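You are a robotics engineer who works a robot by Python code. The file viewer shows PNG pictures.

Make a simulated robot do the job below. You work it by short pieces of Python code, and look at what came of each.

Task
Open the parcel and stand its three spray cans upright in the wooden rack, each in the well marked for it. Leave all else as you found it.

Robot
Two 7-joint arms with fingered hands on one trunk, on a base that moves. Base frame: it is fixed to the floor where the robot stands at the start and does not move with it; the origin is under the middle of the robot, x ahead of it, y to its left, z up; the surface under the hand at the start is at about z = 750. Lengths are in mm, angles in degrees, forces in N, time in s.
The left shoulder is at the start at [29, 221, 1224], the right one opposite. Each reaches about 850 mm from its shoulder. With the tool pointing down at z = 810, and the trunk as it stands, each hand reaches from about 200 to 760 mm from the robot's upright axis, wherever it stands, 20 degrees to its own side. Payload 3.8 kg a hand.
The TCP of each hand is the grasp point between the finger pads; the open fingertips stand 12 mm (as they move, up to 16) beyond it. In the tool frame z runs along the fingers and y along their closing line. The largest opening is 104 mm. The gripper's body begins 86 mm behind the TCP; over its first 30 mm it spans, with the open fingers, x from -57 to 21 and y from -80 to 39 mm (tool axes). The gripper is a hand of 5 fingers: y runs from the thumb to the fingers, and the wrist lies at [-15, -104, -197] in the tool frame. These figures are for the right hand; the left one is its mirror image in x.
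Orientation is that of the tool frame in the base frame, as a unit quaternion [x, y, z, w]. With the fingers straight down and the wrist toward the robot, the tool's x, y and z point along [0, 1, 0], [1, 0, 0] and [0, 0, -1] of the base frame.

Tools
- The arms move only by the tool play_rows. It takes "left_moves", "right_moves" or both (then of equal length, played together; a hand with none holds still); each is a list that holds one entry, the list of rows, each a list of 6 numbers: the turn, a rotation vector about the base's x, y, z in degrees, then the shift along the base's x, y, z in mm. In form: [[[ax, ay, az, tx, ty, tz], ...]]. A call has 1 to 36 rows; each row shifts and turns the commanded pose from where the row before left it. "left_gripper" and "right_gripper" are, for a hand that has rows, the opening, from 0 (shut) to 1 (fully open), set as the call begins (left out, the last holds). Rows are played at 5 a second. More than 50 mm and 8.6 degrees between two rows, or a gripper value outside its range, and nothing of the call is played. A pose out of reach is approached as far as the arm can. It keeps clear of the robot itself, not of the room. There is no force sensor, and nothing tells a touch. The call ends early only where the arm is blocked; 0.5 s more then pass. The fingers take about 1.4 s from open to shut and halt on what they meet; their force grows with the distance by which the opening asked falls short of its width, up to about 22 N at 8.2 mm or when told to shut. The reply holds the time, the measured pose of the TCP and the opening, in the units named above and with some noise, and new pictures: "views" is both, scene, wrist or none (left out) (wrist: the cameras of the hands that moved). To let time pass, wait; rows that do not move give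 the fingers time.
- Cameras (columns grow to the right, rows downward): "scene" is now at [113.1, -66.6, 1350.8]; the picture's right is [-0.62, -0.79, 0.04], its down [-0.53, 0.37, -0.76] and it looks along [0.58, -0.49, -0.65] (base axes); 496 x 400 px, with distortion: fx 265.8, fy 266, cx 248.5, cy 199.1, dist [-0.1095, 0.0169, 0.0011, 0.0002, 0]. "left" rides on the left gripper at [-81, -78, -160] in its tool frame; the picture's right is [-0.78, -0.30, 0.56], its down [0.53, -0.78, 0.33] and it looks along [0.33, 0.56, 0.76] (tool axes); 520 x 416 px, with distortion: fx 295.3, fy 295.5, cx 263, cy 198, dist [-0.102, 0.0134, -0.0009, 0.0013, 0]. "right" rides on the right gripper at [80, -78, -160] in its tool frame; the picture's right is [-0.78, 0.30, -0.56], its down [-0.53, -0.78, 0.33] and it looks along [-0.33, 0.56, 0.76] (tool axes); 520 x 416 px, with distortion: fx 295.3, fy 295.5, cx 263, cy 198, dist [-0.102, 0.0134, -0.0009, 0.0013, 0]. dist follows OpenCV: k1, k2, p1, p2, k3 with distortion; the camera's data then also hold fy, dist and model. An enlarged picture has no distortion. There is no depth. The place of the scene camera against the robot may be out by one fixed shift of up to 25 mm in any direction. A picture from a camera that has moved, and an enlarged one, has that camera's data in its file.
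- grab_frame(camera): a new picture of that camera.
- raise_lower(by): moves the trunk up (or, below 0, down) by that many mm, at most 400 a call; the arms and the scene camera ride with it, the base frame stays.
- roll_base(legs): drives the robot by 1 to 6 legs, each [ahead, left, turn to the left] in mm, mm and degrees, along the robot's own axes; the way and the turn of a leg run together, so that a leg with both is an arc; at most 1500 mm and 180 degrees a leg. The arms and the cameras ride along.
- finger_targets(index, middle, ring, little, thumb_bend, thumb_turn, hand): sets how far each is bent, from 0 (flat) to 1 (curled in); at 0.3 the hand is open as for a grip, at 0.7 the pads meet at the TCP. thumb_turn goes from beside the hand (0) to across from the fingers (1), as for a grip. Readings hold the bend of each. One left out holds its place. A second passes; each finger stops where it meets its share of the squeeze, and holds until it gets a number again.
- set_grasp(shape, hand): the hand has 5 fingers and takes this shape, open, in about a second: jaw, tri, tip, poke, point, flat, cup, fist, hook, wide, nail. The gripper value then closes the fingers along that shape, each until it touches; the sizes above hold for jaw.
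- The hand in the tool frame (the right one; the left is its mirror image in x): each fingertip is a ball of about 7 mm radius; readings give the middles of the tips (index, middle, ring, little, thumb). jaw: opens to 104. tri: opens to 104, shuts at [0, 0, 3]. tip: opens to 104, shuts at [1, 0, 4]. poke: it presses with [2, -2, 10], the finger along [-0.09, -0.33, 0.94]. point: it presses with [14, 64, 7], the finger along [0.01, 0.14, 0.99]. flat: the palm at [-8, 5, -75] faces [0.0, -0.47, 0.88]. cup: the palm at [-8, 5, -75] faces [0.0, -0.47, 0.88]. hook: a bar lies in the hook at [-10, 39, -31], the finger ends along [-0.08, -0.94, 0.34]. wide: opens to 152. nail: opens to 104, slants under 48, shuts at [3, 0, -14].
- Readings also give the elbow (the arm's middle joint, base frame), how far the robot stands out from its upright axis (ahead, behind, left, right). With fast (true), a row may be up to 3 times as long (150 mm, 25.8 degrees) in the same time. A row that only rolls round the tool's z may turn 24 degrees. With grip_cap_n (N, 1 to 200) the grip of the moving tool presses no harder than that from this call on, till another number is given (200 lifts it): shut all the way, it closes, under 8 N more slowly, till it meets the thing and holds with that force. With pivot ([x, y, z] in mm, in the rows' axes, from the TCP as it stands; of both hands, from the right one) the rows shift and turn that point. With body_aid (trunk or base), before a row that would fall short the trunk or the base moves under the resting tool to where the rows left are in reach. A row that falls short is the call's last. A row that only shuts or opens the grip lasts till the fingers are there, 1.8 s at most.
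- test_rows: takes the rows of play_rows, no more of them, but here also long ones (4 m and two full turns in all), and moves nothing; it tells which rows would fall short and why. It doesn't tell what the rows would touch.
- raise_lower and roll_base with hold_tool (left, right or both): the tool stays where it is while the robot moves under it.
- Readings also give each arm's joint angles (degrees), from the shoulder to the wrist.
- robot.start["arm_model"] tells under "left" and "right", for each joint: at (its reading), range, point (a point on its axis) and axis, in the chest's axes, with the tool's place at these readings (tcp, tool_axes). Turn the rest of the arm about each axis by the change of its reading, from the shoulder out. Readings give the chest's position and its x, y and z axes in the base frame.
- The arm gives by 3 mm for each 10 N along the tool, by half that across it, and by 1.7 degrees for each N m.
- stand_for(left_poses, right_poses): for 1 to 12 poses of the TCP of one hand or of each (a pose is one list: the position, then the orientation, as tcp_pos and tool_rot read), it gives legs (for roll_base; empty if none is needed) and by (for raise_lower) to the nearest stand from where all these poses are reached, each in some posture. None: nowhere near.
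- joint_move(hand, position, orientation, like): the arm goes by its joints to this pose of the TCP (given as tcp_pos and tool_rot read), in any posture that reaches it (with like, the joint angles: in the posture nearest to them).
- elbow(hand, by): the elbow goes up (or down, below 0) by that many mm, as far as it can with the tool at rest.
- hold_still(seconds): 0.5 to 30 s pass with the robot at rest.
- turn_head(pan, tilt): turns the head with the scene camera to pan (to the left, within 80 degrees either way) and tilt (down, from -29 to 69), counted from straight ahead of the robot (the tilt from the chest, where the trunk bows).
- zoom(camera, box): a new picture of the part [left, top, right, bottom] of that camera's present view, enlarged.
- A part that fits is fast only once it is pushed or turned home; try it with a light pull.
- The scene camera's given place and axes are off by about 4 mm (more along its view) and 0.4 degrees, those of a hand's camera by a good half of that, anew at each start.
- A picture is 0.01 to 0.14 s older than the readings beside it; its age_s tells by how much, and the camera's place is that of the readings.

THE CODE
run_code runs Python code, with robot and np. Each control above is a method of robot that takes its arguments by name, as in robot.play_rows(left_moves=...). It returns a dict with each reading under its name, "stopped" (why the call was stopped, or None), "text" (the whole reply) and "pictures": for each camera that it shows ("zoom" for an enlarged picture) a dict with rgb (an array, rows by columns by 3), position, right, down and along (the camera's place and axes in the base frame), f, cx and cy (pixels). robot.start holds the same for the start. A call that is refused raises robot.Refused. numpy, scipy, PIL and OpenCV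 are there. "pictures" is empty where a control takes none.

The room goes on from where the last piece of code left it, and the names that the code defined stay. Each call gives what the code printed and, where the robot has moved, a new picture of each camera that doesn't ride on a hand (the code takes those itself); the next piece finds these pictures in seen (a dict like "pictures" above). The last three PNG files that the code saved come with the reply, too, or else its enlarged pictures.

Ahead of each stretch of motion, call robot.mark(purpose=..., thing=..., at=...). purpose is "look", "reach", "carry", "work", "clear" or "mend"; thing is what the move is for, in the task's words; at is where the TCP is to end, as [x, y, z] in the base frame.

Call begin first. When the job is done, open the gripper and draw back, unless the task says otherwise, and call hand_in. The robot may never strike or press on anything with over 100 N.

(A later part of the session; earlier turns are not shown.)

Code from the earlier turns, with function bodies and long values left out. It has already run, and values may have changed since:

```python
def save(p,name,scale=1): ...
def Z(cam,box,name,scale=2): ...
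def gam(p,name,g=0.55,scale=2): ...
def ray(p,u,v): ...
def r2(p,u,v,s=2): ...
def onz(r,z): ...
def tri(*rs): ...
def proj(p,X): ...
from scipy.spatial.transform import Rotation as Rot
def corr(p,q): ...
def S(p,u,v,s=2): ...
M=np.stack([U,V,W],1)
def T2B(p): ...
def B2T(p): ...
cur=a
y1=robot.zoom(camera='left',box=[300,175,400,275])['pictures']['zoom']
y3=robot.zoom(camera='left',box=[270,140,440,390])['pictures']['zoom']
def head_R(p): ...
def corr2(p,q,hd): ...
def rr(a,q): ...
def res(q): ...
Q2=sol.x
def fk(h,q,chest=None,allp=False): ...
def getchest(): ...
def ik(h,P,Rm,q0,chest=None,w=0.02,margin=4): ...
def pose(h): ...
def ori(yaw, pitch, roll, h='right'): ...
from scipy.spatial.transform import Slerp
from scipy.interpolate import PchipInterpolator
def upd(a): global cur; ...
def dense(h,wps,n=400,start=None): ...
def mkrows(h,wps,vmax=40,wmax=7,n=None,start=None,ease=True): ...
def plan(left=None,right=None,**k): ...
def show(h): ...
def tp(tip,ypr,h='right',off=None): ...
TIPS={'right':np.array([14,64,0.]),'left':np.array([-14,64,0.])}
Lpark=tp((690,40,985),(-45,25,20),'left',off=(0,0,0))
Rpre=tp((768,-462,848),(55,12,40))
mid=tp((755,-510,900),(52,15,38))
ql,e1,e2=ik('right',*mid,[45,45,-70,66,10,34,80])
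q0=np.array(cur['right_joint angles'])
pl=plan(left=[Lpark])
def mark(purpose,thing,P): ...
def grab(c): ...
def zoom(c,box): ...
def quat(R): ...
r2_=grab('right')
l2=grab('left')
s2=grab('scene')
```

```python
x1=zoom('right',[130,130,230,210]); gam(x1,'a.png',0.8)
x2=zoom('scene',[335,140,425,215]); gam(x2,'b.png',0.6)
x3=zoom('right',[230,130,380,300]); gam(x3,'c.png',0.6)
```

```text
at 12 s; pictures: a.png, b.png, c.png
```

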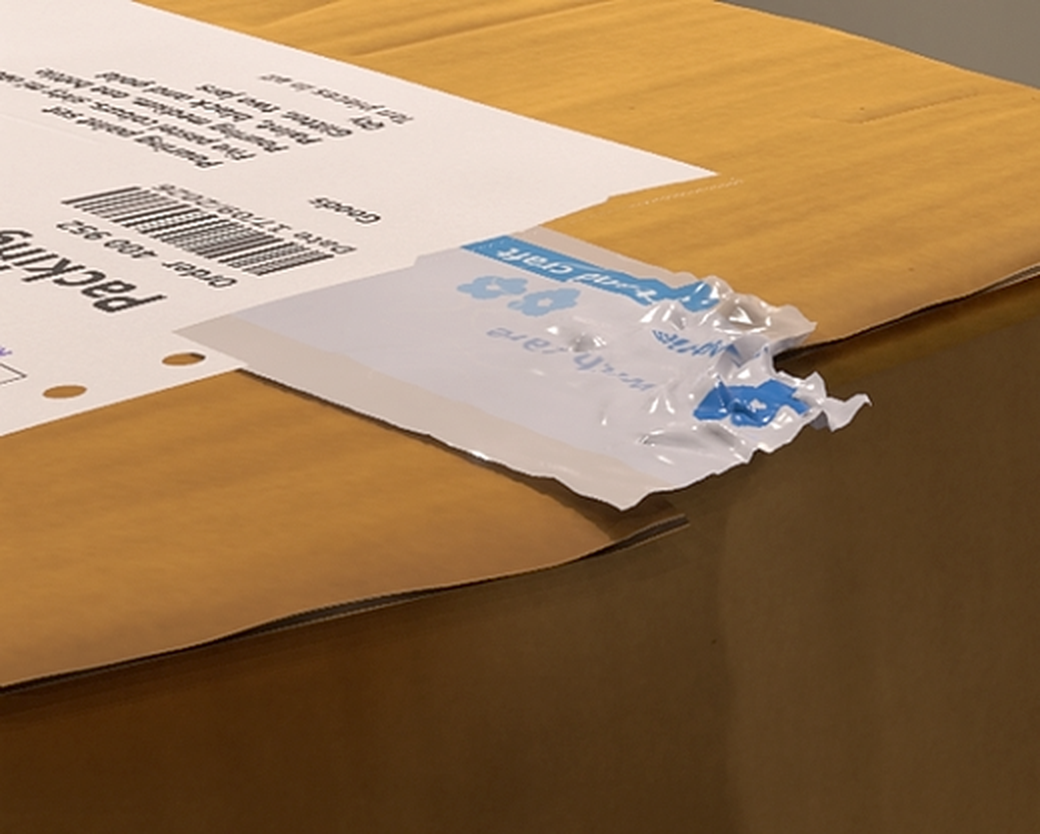

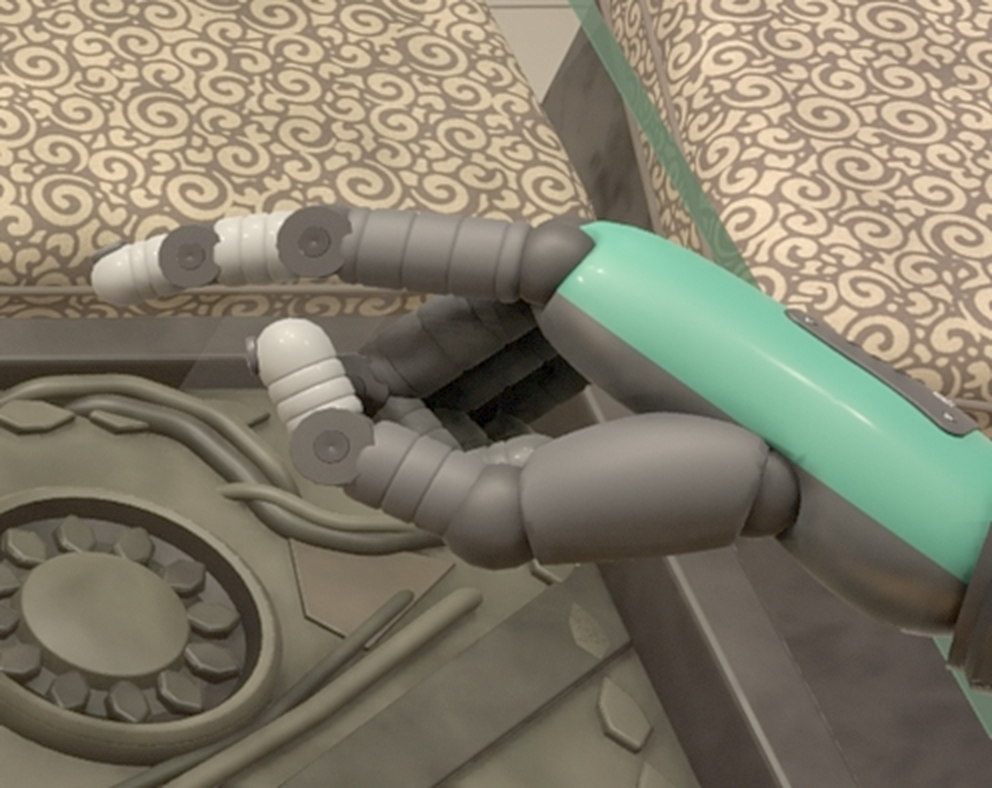

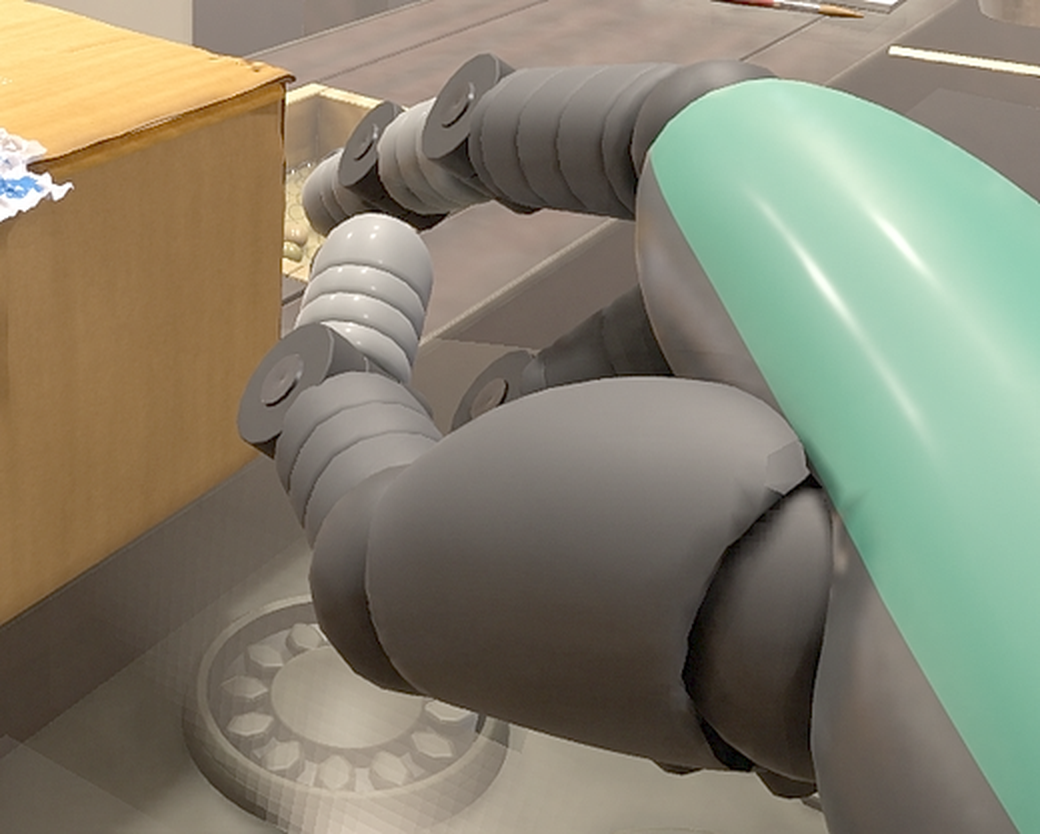

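```python
def SC(p,u,v,s=2): return r2(corr2(p,Q2,cur['robot x, y, heading'][2]),u,v,s)
def T3(*rs):
    x,e=tri(*rs); return B2T(x),e
print('tabNR',T3(r2(x1,624,511),r2(y1,682,426)),'tabFR',T3(r2(x1,868,398),r2(y1,569,242)),'flower',T3(r2(x1,757,403),r2(y1,532,315)))
print('near flap corner',B2T(onz(r2(x1,686,516),866.5)),'frt',T3(r2(x3,293,76),r2(y3,345,51)))
P,R=pose('right')
for n,a_,b_ in [('thumbIP',(331,444),(284,380)),('idxDIP',(190,255),(368,143)),('idxPIP',(314,241),(458,103)),('thumbMCP',(492,520),(365,580))]:
    x,e=tri(SC(x2,*a_),r2(x3,*b_)); print(n,B2T(x),e,'tool',(x-P)@R)
TIPS['right']=np.array(cur['right_fingertips'][0])
HF=np.array([886.,866.])
def farpt(ang,r,v,off=9):
    a=np.radians(ang); d=np.array([-np.cos(a),np.sin(a)]); n=np.array([np.sin(a),np.cos(a)])
    p=HF+r*d-off*n; return (p[0],v,p[1])
approach=[tp((767,-445,853),(62,8,42)),tp((767,-413,851),(64,6,42))]
lift=[tp(farpt(a,119,v),ypr) for a,v,ypr in [(0,-413,(64,6,42)),(10,-412,(64,6,42)),(22,-405,(63,6,42))]]
print(robot.test_rows(**plan(right=approach+lift))['text'])
q=cur['right_joint angles']
for P,R in approach+lift:
    q,e1,e2=ik('right',P,R,q); p,R_,pts=fk('right',q,allp=True); print(q,e1,'wrist',B2T(pts[5]),'cam',B2T(P+R@np.array([80,-78,-160])),'thumb',B2T(P+R@np.array([17,31,-26])))
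```

```text
tabNR (array([ 746.8, -425.9,  870.2]), [0.3, 0.3]) tabFR (array([ 777.9, -425.9,  872.3]), [0.3, 0.3]) flower (array([ 771.9, -416.2,  870.8]), [0.5, 0.5])
near flap corner [ 755.5 -424.5  866.5] frt (array([ 888.4, -399.7,  865.6]), [0.1, 0.1])
thumbIP [ 702.8 -538.6  898.5] [0.4, 0.4] tool [ 22.   10.8 -26.7]
idxDIP [ 749.5 -517.3  910.6] [0.8, 0.8] tool [ 17.8  61.7 -13.9]
idxPIP [ 739.5 -537.5  923.5] [0.9, 0.9] tool [ 18.4  53.4 -38.5]
thumbMCP [ 681.3 -566.2  896.2] [0.8, 0.8] tool [ 15.1 -16.2 -47.9]
every row is in reach
right fingertips at the last pose, as now bent (base frame): [[595.0, -638.0, 902.0], [532.0, -703.0, 879.0], [534.0, -717.0, 871.0], [539.0, -728.0, 865.0], [559.0, -660.0, 902.0]]
[ 51.3  35.5 -79.2  37.1   1.8  61.7  95.2] 0.01870113773003183 wrist [ 655.  -679.5  858.6] cam [ 617.2 -598.4  914.3] thumb [ 740.2 -476.   853.2]
[ 51.5  29.9 -79.1  31.9   1.8  64.1  94. ] 0.003794982653221703 wrist [ 663.2 -651.3  847.6] cam [ 621.8 -573.3  905.1] thumb [ 741.3 -444.9  849.8]
[ 51.6  31.7 -79.1  35.3   1.8  62.5  94.4] 0.0017984397780459109 wrist [ 663.2 -651.3  853.5] cam [ 621.8 -573.3  911.1] thumb [ 741.3 -444.9  855.8]
[ 52.4  36.7 -79.1  44.5   1.8  58.1  95.9] 0.0035205286632112387 wrist [ 663.5 -650.3  874.3] cam [ 622.  -572.3  931.9] thumb [ 741.5 -443.9  876.6]
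[ 53.5  40.8 -78.8  53.2   1.9  52.3  97.6] 0.0027381632959865925 wrist [ 664.4 -641.5  898.8] cam [ 624.3 -562.8  956.3] thumb [ 746.  -436.5  901.1]
at 12 s; pictures: scene
```

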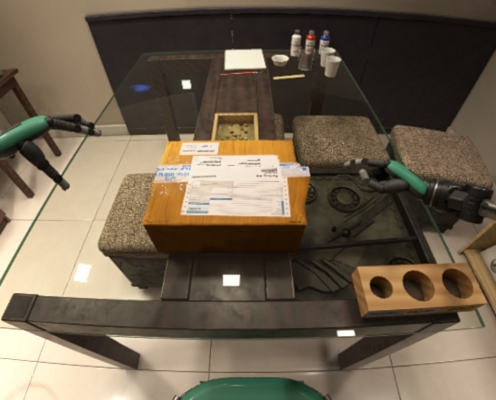

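```python
approach=[tp((768,-445,855),(62,10,42)),tp((768,-413,852),(64,8,42))]
lift=[tp(farpt(a,118,v),ypr) for a,v,ypr in [(0,-413,(64,8,42)),(10,-412,(64,8,42)),(20,-406,(63,8,42)),(30,-396,(62,8,42))]]
mark('reach','parcel far flap',approach[-1][0])
upd(robot.play_rows(**plan(right=approach,vmax=25)))
show('right')
mark('work','parcel far flap',lift[-1][0])
upd(robot.play_rows(**plan(right=lift,vmax=12)))
show('right')
def look(cams=('right','left','scene')):
    d={}
    for c,n in zip(cams,'abc'):
        d[c]=grab(c); save(d[c],n+'.png',2)
    return d
D=look()
```

```text
right tcp [ 727.4 -443.6  809.9] open 0.0 q [51.9, 33.0, -79.3, 37.6, 0.1, 60.3, 95.5] elbow [ 397.1 -646.4 1053.2] bend [0.29, 1.0, 1.0, 1.0, 0.99, 0.87]
  tips [[ 767.5 -414.6  851.1]
 [ 731.  -497.6  831.8]
 [ 738.1 -510.2  823.1]
 [ 745.8 -517.9  817.1]
 [ 741.6 -446.8  851.7]]
right tcp [ 738.6 -422.7  878.4] open 95.8 q [55.5, 43.5, -79.0, 60.2, -0.5, 45.7, 101.5] elbow [ 385.5 -688.5 1083.8] bend [0.3, 1.0, 1.0, 1.0, 0.99, 0.87]
  tips [[ 778.7 -394.9  918.5]
 [ 740.5 -476.7  900.5]
 [ 747.1 -489.6  891.8]
 [ 754.4 -497.6  885.8]
 [ 753.  -426.3  920.1]]
at 15 s; pictures: scene, a.png, b.png, c.png
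```

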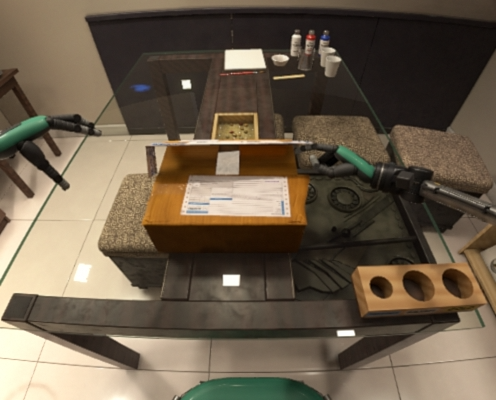

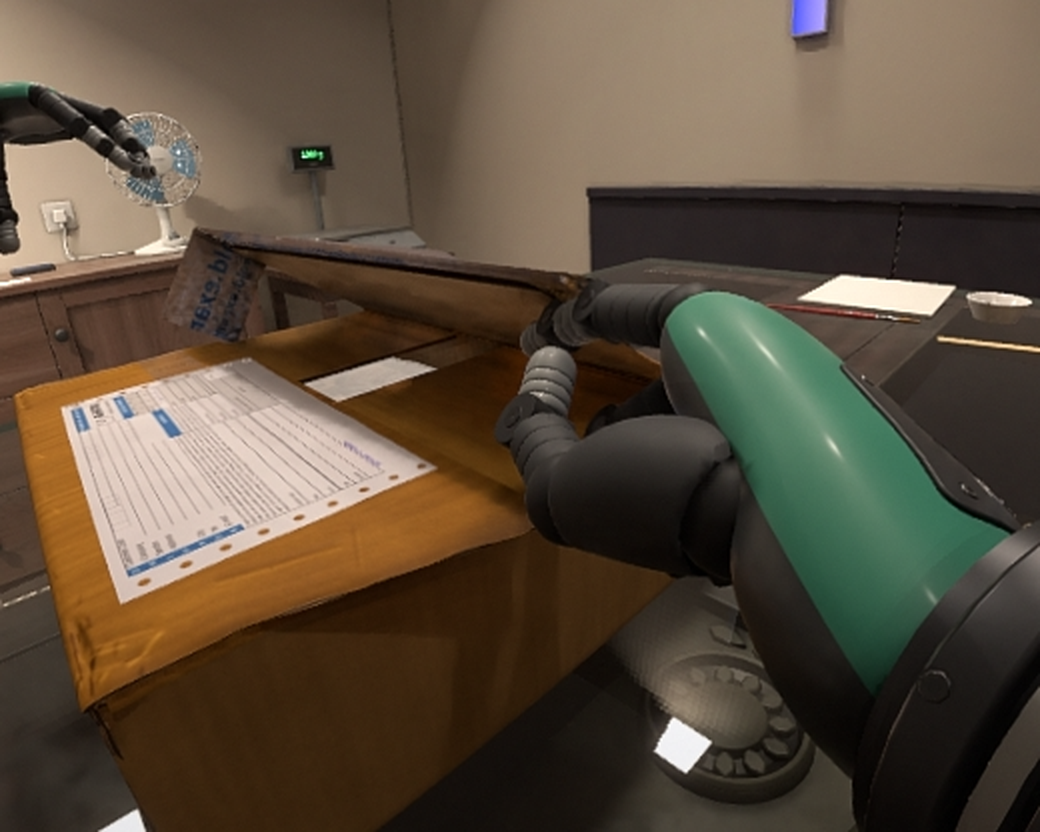

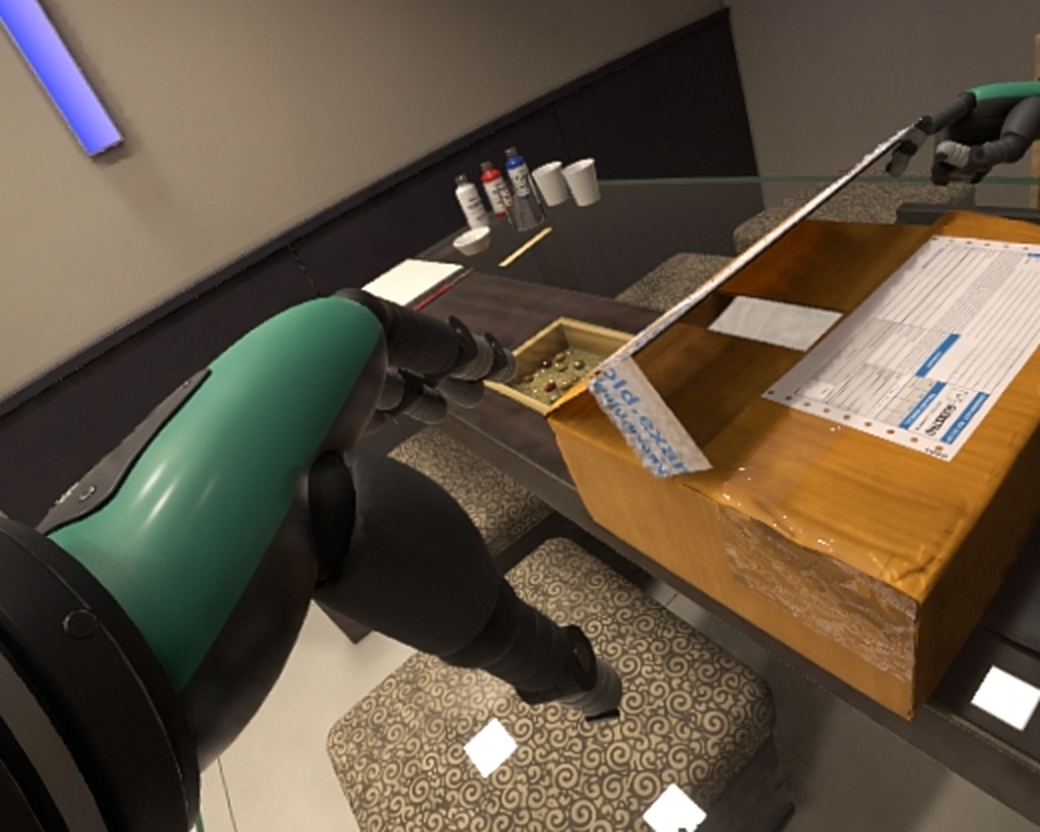

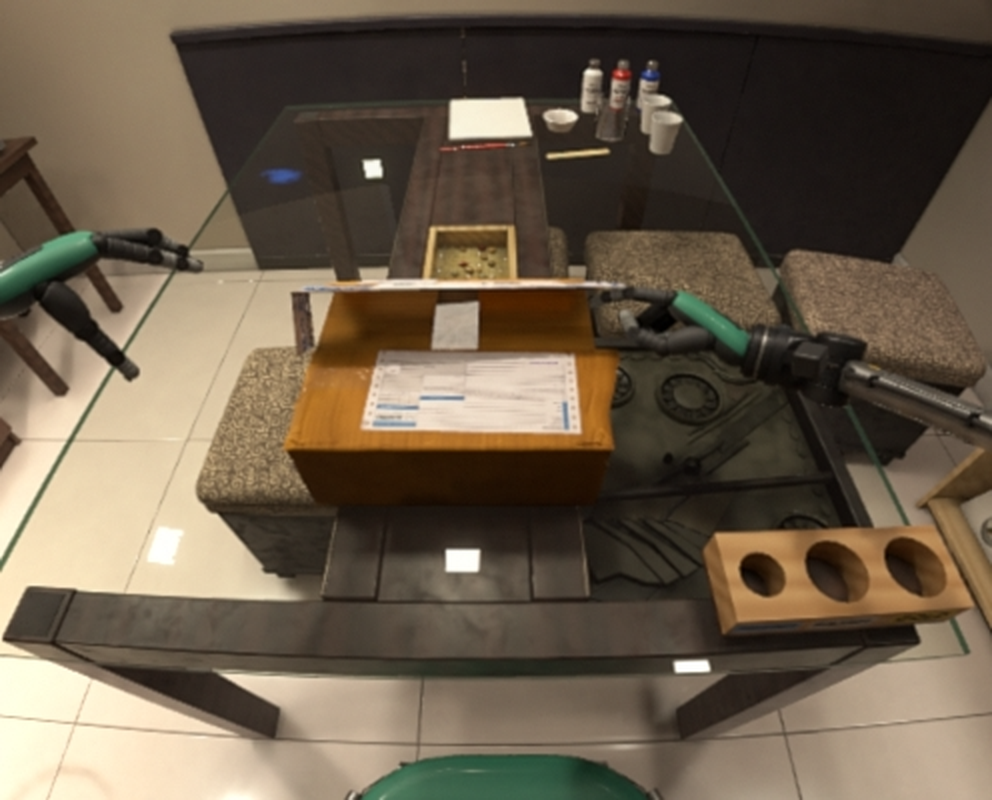

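```python
SPH_point=np.array([[14,63,0,7],[13,62,-14,8],[12,53,-38,8],[8,32,-80,10],[17,31,-26,9],[17,11,-27,9],[15,-16,-48,11],[10,-35,-90,17],[-9,18,-40,9],[-26,16,-44,9],[-44,14,-55,9],[-45,20,-85,14],[-15,-5,-100,25],[-15,-71,-153,36],[-15,-104,-197,55],[80,-78,-160,30]],float)
NM='tip dip pip mcp thtip thip thmcp thbase mid ring lit litmcp palm flange wrist cam'.split()
def sph(P,R,S_=SPH_point,h='right'):
    c=S_[:,:3].copy()
    if h=='left': c[:,0]*=-1
    return (c@R.T+P)@M,S_[:,3]
def boxd(C,c0,Rb,half):
    q=np.abs((C-c0)@Rb)-half; return np.linalg.norm(np.maximum(q,0),axis=1)+np.minimum(q.max(1),0)
def flapbox(kind,ang):
    a=np.radians(ang)
    if kind=='far': h=np.array([886,-232,866.]); d=np.array([-np.cos(a),0,np.sin(a)]); ax=np.array([0,1.,0]); L,Wd=140,168
    if kind=='near': h=np.array([617,-232,865.]); d=np.array([np.cos(a),0,np.sin(a)]); ax=np.array([0,1.,0]); L,Wd=137,168
    if kind=='right': h=np.array([752,-398,862.]); d=np.array([0,np.cos(a),np.sin(a)]); ax=np.array([1.,0,0]); L,Wd=136,133
    if kind=='left': h=np.array([752,-67,862.]); d=np.array([0,-np.cos(a),np.sin(a)]); ax=np.array([1.,0,0]); L,Wd=136,133
    return h+d*L/2,np.stack([d,ax,np.cross(d,ax)],1),np.array([L/2,Wd,2])
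BODY=(np.array([752,-232,807.]),np.eye(3),np.array([137,168,59.]))
RACK=(np.array([506,-639,773.]),np.eye(3),np.array([46,130,26.]))
def clear(P,R,boxes,S_=SPH_point,h='right',names=NM,k=3):
    C,r=sph(P,R,S_,h); out={}
    for n,b in boxes.items():
        d=boxd(C,*b)-r; i=np.argsort(d)[:k]; out[n]=' '.join(f'{names[j]}{d[j]:.0f}' for j in i)
    return out
arc=[(45,114,-388,(58,8,42)),(65,110,-380,(52,8,40)),(90,108,-376,(42,10,35)),(115,106,-374,(32,14,30)),(140,104,-372,(22,22,25)),(165,100,-372,(14,30,22))]
q=cur['right_joint angles']; wps=[]
for a,r_,v,ypr in arc:
    w=tp(farpt(a,r_,v),ypr); wps.append(w); q,e1,e2=ik('right',*w,q)
    print(a,np.array(farpt(a,r_,v)),q,round(e1,1),clear(*w,{'flap':flapbox('far',a),'body':BODY},k=4))
print(robot.test_rows(**plan(right=wps,vmax=22))['text'])
```

```text
45 [ 799.  -388.   940.2] [ 56.4  44.5 -77.9  64.7   0.5  38.7 102.6] 0.0 {'flap': 'dip-5 tip0 pip15 thtip23', 'body': 'thip60 mid65 ring66 tip67'}
65 [ 831.4 -380.   961.9] [ 57.8  43.3 -76.2  66.9   1.1  29.9 102.1] 0.0 {'flap': 'dip-2 tip-0 pip10 thtip27', 'body': 'ring76 thip78 mid78 thmcp79'}
90 [ 877. -376.  974.] [ 59.3  40.1 -74.2  67.7   0.2  16.   99.7] 0.0 {'flap': 'tip-0 dip3 pip18 thtip33', 'body': 'thmcp87 ring87 thip89 mid90'}
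115 [ 922.6 -374.   965.9] [ 63.   34.3 -76.4  63.3  -0.8   3.4  99.2] 0.0 {'flap': 'tip-0 dip8 pip28 thtip34', 'body': 'thmcp81 thip84 ring84 mid86'}
140 [ 959.9 -372.   939.7] [ 73.1  26.7 -91.6  55.5   9.7  -8.5  98.9] 0.0 {'flap': 'tip-0 dip11 thtip29 pip33', 'body': 'thip65 thmcp66 ring70 mid71'}
165 [ 980.3 -372.   900.6] [  78.7   15.9 -105.7   42.7   32.7  -13.6   90. ] 0.0 {'flap': 'tip-0 dip11 thip20 thtip20', 'body': 'thmcp39 thip44 ring50 mid50'}
every row is in reach
right fingertips at the last pose, as now bent (base frame): [[801.0, -675.0, 900.0], [711.0, -681.0, 918.0], [701.0, -694.0, 917.0], [696.0, -706.0, 917.0], [764.0, -665.0, 913.0]]
at 15 s; pictures: scene
```

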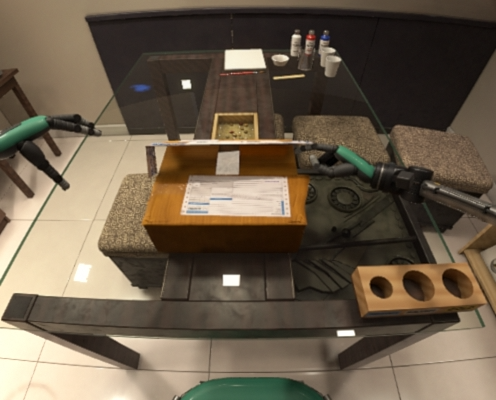

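```python
w130=tp(farpt(130,105,-373),(26,19,27))
mark('work','parcel far flap',w130[0])
upd(robot.play_rows(**plan(right=wps[:4]+[w130],vmax=22)))
show('right'); print(np.array(farpt(130,105,-373)))
D=look()
```

```text
right tcp [ 896.1 -386.4  914. ] open 0.0 q [69.4, 30.2, -85.5, 59.2, 2.4, -4.3, 101.8] elbow [ 447.2 -632.2 1114.9] bend [0.28, 1.0, 1.0, 1.0, 0.99, 0.87]
  tips [[ 947.8 -372.7  950.3]
 [ 869.9 -424.   950.3]
 [ 868.3 -440.4  946.3]
 [ 870.  -452.3  943.7]
 [ 908.2 -384.2  956.5]]
[ 946.6 -373.   952.2]
at 19 s; pictures: scene, a.png, b.png, c.png
```

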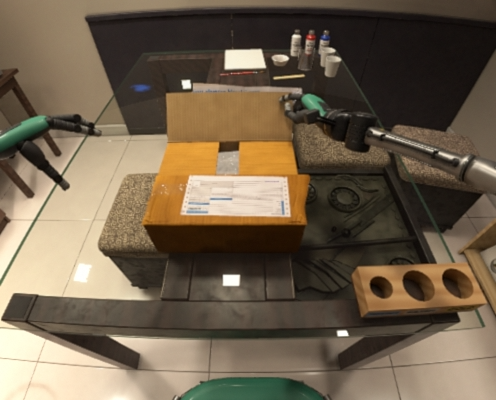

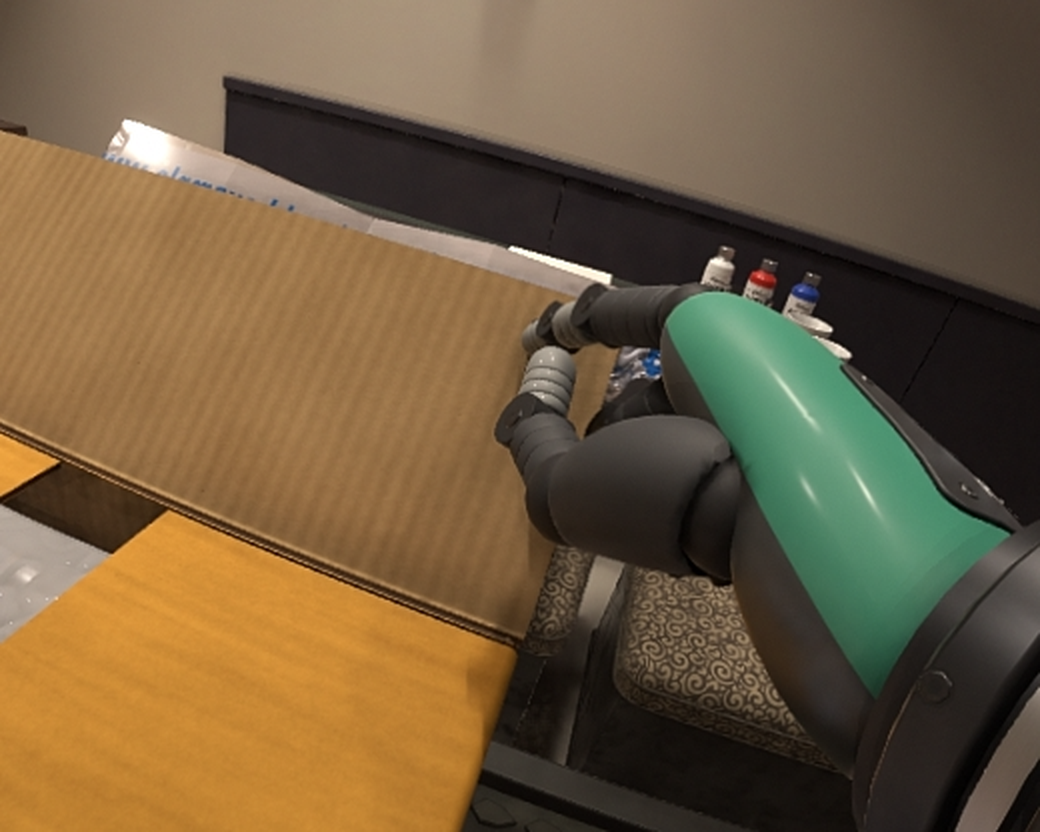

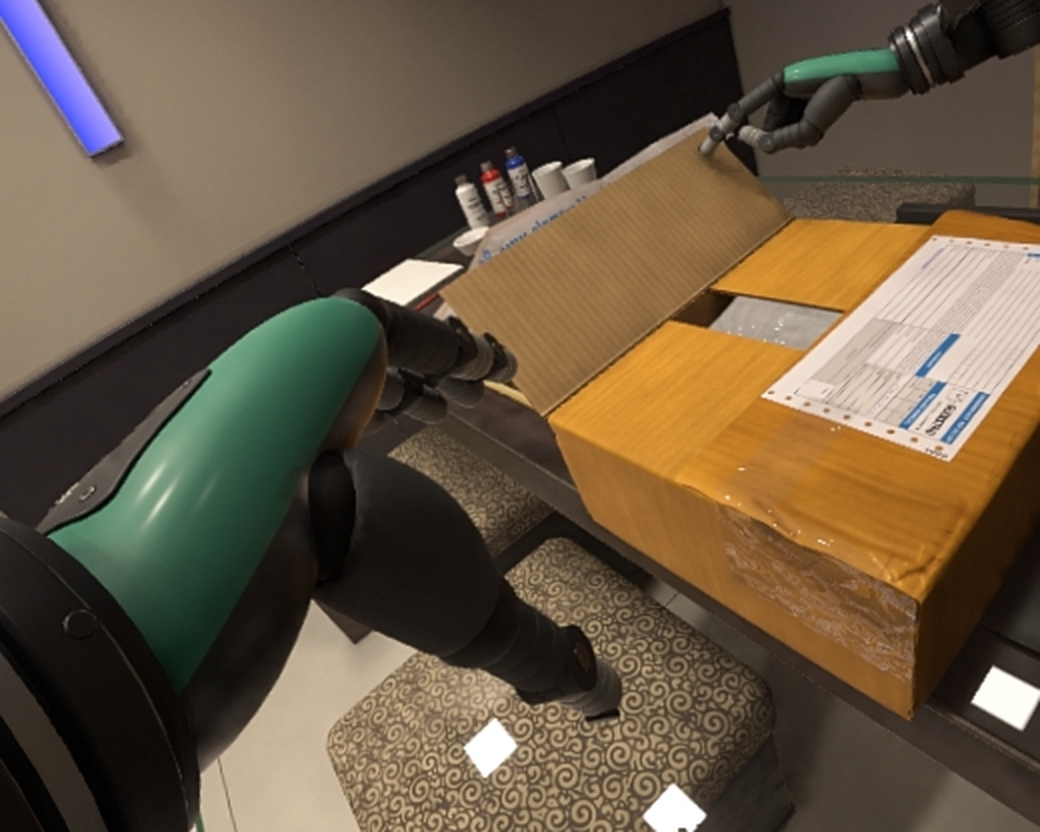

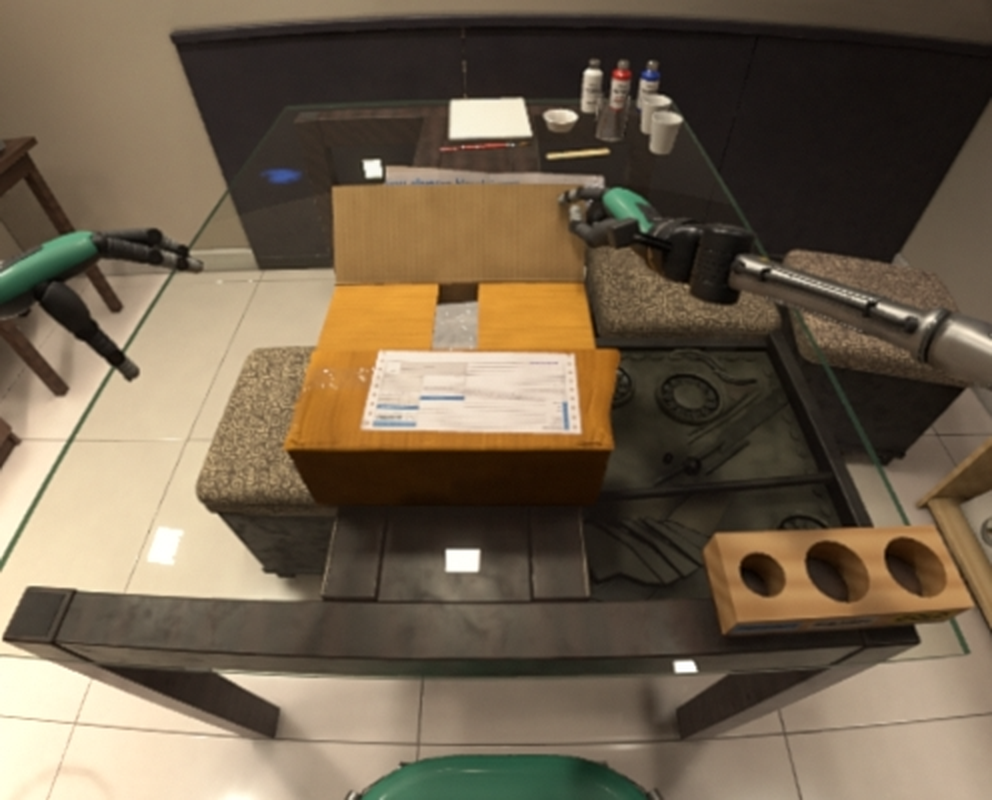

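```python
w1=[tp(farpt(147,103,-372),(20,24,24)),tp(farpt(165,100,-372),(15,28,22))]
mark('work','parcel far flap',w1[-1][0])
upd(robot.play_rows(**plan(right=w1,vmax=18)))
show('right'); print(np.array(farpt(165,100,-372)))
Dm={c:grab(c) for c in ['left','scene']}
w2=[tp((940,-385,935),(24,22,26)),tp((865,-430,945),(42,16,32))]
mark('reach','parcel near flap',w2[-1][0])
upd(robot.play_rows(**plan(right=w2,vmax=30)))
D=look(('left','scene')); save(Dm['left'],'c.png',2)
```

```text
right tcp [ 922.1 -381.7  873.4] open 0.0 q [78.7, 16.3, -107.5, 43.1, 21.9, -11.9, 101.8] elbow [ 477.9 -567.8 1141.9] bend [0.28, 1.0, 1.0, 1.0, 0.99, 0.87]
  tips [[ 979.7 -372.3  901.3]
 [ 895.7 -409.4  917.5]
 [ 891.1 -425.6  916.2]
 [ 890.6 -437.9  915.3]
 [ 940.  -376.1  913.5]]
[ 980.3 -372.   900.6]
at 22 s; pictures: scene, a.png, b.png, c.png
```

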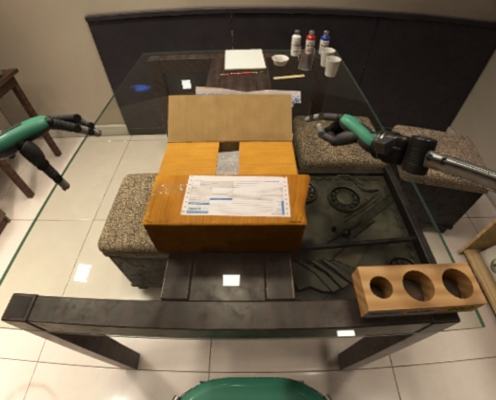

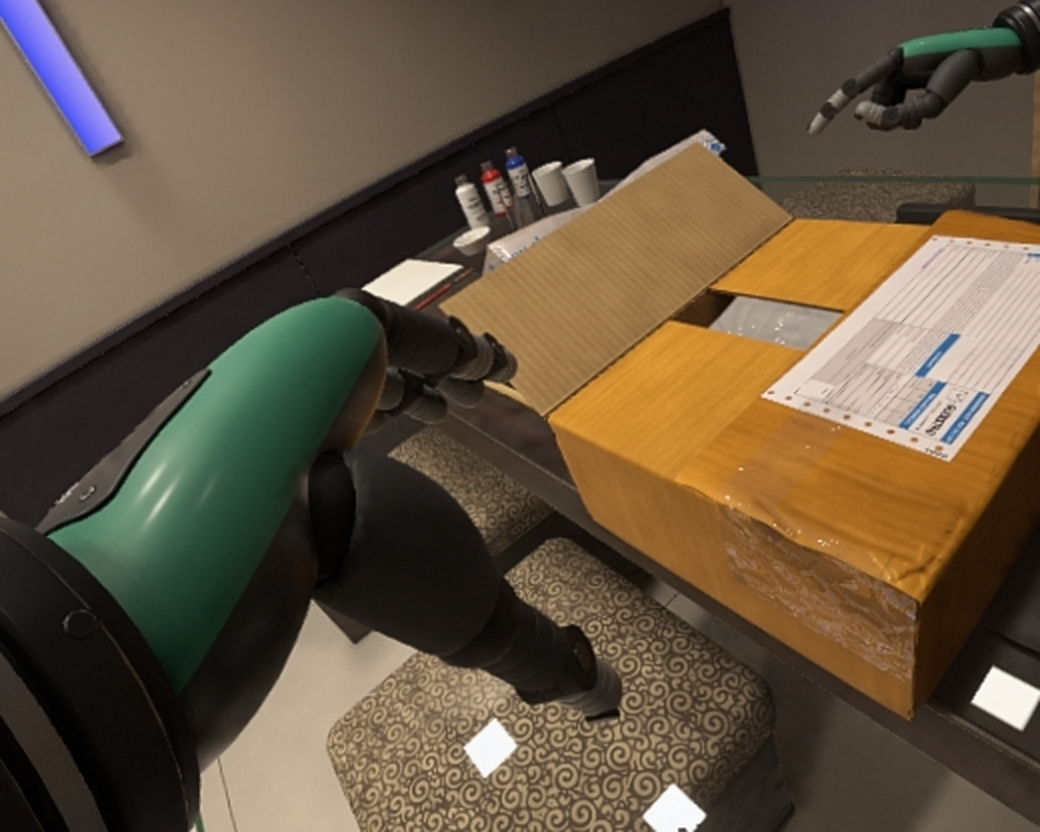

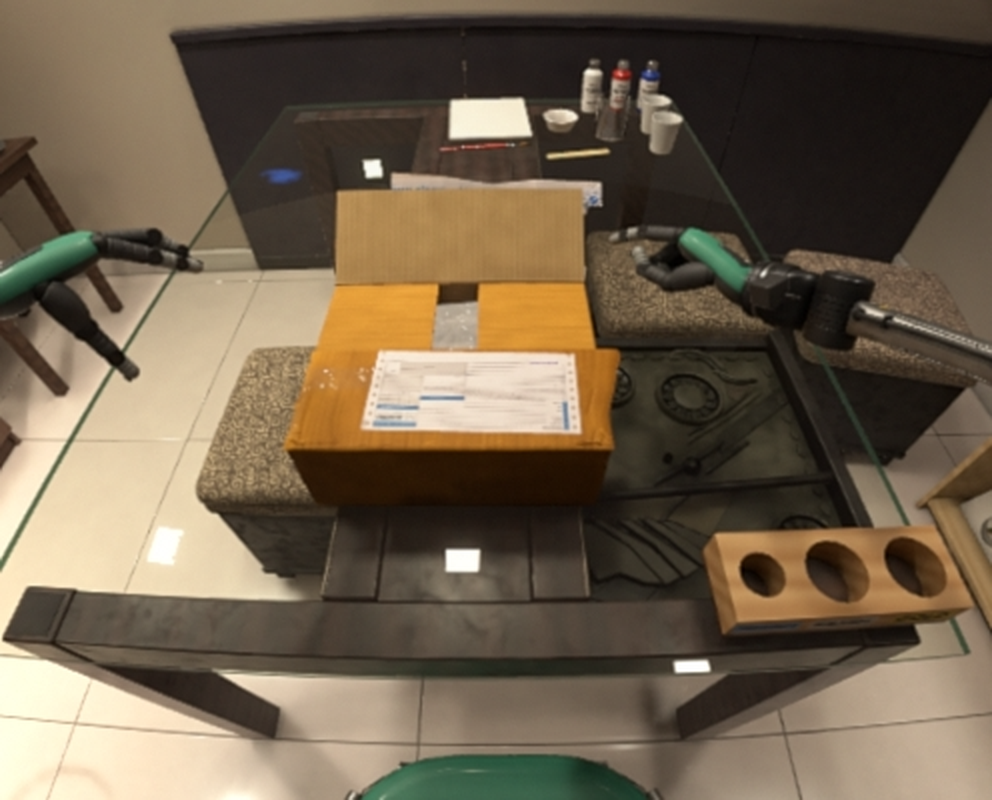

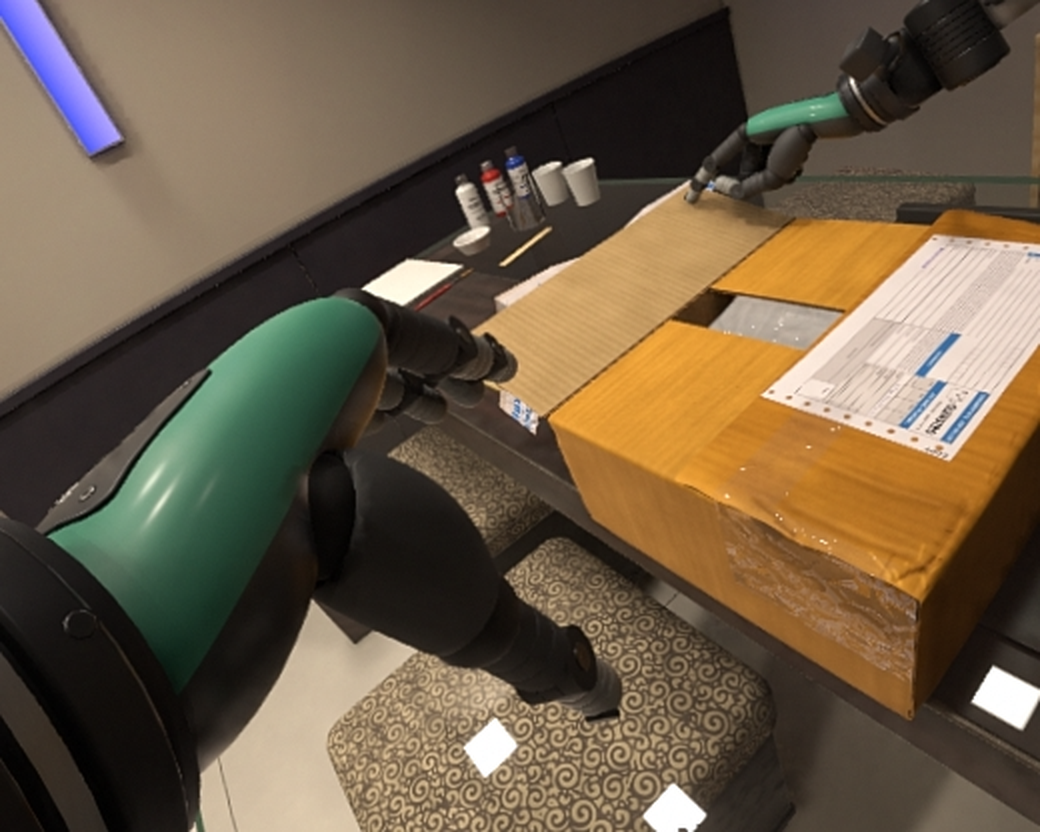

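```python
HN=np.array([617.,865.])
def nearpt(ang,r,v,off=9):
    a=np.radians(ang); d=np.array([np.cos(a),np.sin(a)]); n=np.array([-np.sin(a),np.cos(a)])
    p=HN+r*d-off*n; return (p[0],v,p[1])
def flare(ang):
    a=np.radians(ang); d=np.array([np.cos(a),0,np.sin(a)]); ax=np.array([0,1.,0])
    return np.array([617,-410,865.])+d*112,np.stack([d,ax,np.cross(d,ax)],1),np.array([25,12,2.])
appr=[tp((790,-462,890),(58,12,36)),tp((742,-445,850),(68,9,34)),tp((740,-412,848),(70,8,32))]
arc=[(0,122,-412,(70,8,32)),(12,121,-410,(73,8,28)),(25,118,-400,(78,8,22)),(45,112,-388,(86,8,14)),(68,108,-382,(96,9,5)),(90,105,-380,(103,11,0)),(115,104,-378,(104,15,-2)),(140,103,-376,(102,21,-2)),(165,102,-375,(98,27,0)),(190,100,-375,(94,33,2))]
q=cur['right_joint angles']; wps=[]
for w in appr:
    q,e1,e2=ik('right',*w,q); print(q,round(e1,1),clear(*w,{'flap':flapbox('near',0),'flare':flare(0),'body':BODY,'rack':RACK},k=2))
for a,r_,v,ypr in arc:
    w=tp(nearpt(a,r_,v),ypr); wps.append(w); q,e1,e2=ik('right',*w,q)
    print(a,np.array(nearpt(a,r_,v)),q,round(e1,1),clear(*w,{'flap':flapbox('near',a),'flare':flare(a),'body':BODY,'rack':RACK},k=3))
print(robot.test_rows(**plan(right=appr+wps,vmax=32))['text'])
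```

```text
[ 58.1  44.6 -85.4  51.    4.2  50.5  94.2] 0.0 {'flap': 'tip68 dip79', 'flare': 'tip51 dip61', 'body': 'tip59 dip72', 'rack': 'wrist107 flange140'}
[ 54.4  34.8 -86.   33.3   2.9  68.6  87.3] 0.0 {'flap': 'tip39 dip49', 'flare': 'tip19 dip27', 'body': 'tip38 dip48', 'rack': 'wrist70 cam90'}
[ 54.4  31.2 -86.   32.1   2.4  68.5  84.9] 0.0 {'flap': 'tip12 dip17', 'flare': 'dip-0 tip8', 'body': 'tip5 dip15', 'rack': 'wrist73 cam84'}
0 [ 739. -412.  856.] [ 54.8  34.  -86.   37.1   2.4  66.2  85.3] 0.0 {'flap': 'tip7 dip15 thtip39', 'flare': 'dip-7 tip0 thtip17', 'body': 'tip5 dip15 thtip38', 'rack': 'wrist76 cam91 flange108'}
12 [ 737.2 -410.   881.4] [ 57.7  36.1 -86.6  40.5   0.1  67.1  84.6] 0.0 {'flap': 'tip5 dip13 pip37', 'flare': 'dip-8 tip0 pip16', 'body': 'tip11 dip23 thtip39', 'rack': 'wrist102 cam112 flange130'}
25 [ 727.7 -400.   906.7] [ 61.   36.9 -87.3  42.9  -3.   69.7  82. ] 0.0 {'flap': 'tip0 dip3 pip27', 'flare': 'dip-8 tip0 pip6', 'body': 'tip34 dip42 thtip45', 'rack': 'wrist131 cam131 flange154'}
45 [ 702.6 -388.   937.8] [ 64.9  38.4 -87.9  47.3  -7.1  74.   78. ] 0.0 {'flap': 'dip-6 tip-0 pip14', 'flare': 'pip-8 dip-6 thtip-2', 'body': 'thip61 tip65 thtip65', 'rack': 'cam152 wrist164 thmcp171'}
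68 [ 665.8 -382.   961.8] [ 68.5  39.4 -88.6  51.2 -11.9  80.1  72.3] 0.0 {'flap': 'dip-2 tip-0 pip8', 'flare': 'pip-2 thtip-0 dip0', 'body': 'thip79 thtip86 tip89', 'rack': 'cam168 thmcp178 thbase188'}
90 [ 626. -380.  970.] [ 70.3  43.2 -89.4  59.9 -15.8  81.3  69.1] 0.0 {'flap': 'tip-0 dip2 pip12', 'flare': 'thtip4 dip5 pip8', 'body': 'thip87 thtip95 tip97', 'rack': 'thmcp173 cam173 thip183'}
115 [ 581.2 -378.   963.1] [ 70.5  52.2 -90.7  76.4 -19.8  73.5  69.1] 0.0 {'flap': 'tip-0 dip6 thtip14', 'flare': 'thtip5 thip9 dip10', 'body': 'thip86 thtip94 tip96', 'rack': 'thmcp156 thip166 thbase170'}
140 [ 543.9 -376.   938.1] [ 70.4  60.  -93.3  90.  -25.2  63.3  71.5] 0.0 {'flap': 'tip-0 dip9 thtip13', 'flare': 'thtip5 thip6 dip14', 'body': 'ring83 mid86 thip88', 'rack': 'thmcp134 thip145 thbase148'}
165 [ 520.8 -375.   900.1] [ 69.5  64.7 -96.8  98.5 -30.8  52.8  75.8] 0.0 {'flap': 'tip-0 dip11 thtip13', 'flare': 'thip6 thtip7 dip17', 'body': 'lit67 ring67 mid77', 'rack': 'thmcp106 thip118 thbase122'}
190 [ 517.  -375.   856.5] [  69.    65.  -100.7  100.9  -36.5   44.1   81.2] 0.0 {'flap': 'tip-0 dip11 thtip15', 'flare': 'thip9 thtip11 tip17', 'body': 'lit47 ring56 litmcp62', 'rack': 'thmcp76 thip91 thbase92'}
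every row is in reach
right fingertips at the last pose, as now bent (base frame): [[363.0, -525.0, 857.0], [363.0, -613.0, 886.0], [376.0, -622.0, 890.0], [387.0, -627.0, 894.0], [348.0, -561.0, 872.0]]
at 22 s; pictures: scene
```

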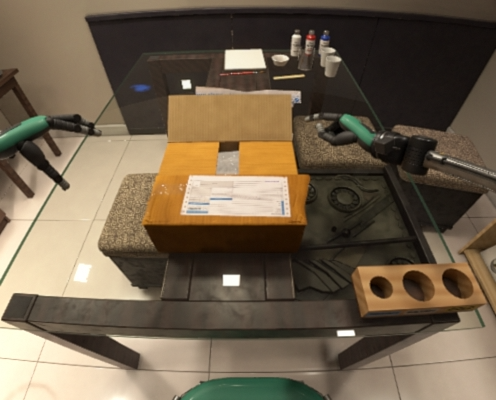

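```python
appr=[tp((790,-462,890),(58,12,36)),tp((742,-445,848),(68,9,34)),tp((740,-412,845),(70,8,32))]
mark('reach','parcel near flap',appr[-1][0])
upd(robot.play_rows(**plan(right=appr,vmax=30))); show('right')
mark('work','parcel near flap',wps[6][0])
upd(robot.play_rows(**plan(right=wps[:7],vmax=20))); show('right')
D=look()
```

```text
right tcp [ 709.5 -449.   801.7] open 0.0 q [53.8, 31.5, -84.6, 32.7, 1.1, 68.0, 85.5] elbow [ 402.7 -638.  1054.9] bend [0.28, 1.0, 1.0, 1.0, 0.99, 0.87]
  tips [[ 738.8 -412.1  846. ]
 [ 716.2 -500.8  828. ]
 [ 726.  -512.8  821.3]
 [ 735.3 -519.8  817.1]
 [ 717.4 -448.   845.2]]
right tcp [ 607.6 -420.7  924. ] open 96.1 q [69.5, 51.6, -89.5, 75.8, -20.8, 73.9, 69.4] elbow [ 387.2 -720.6 1143.1] bend [0.29, 1.0, 1.0, 1.0, 0.99, 0.87]
  tips [[ 581.2 -377.2  961.4]
 [ 626.1 -457.4  965.5]
 [ 642.6 -459.8  968.4]
 [ 654.5 -458.8  971.5]
 [ 587.4 -417.6  963.3]]
at 28 s; pictures: scene, a.png, b.png, c.png
```

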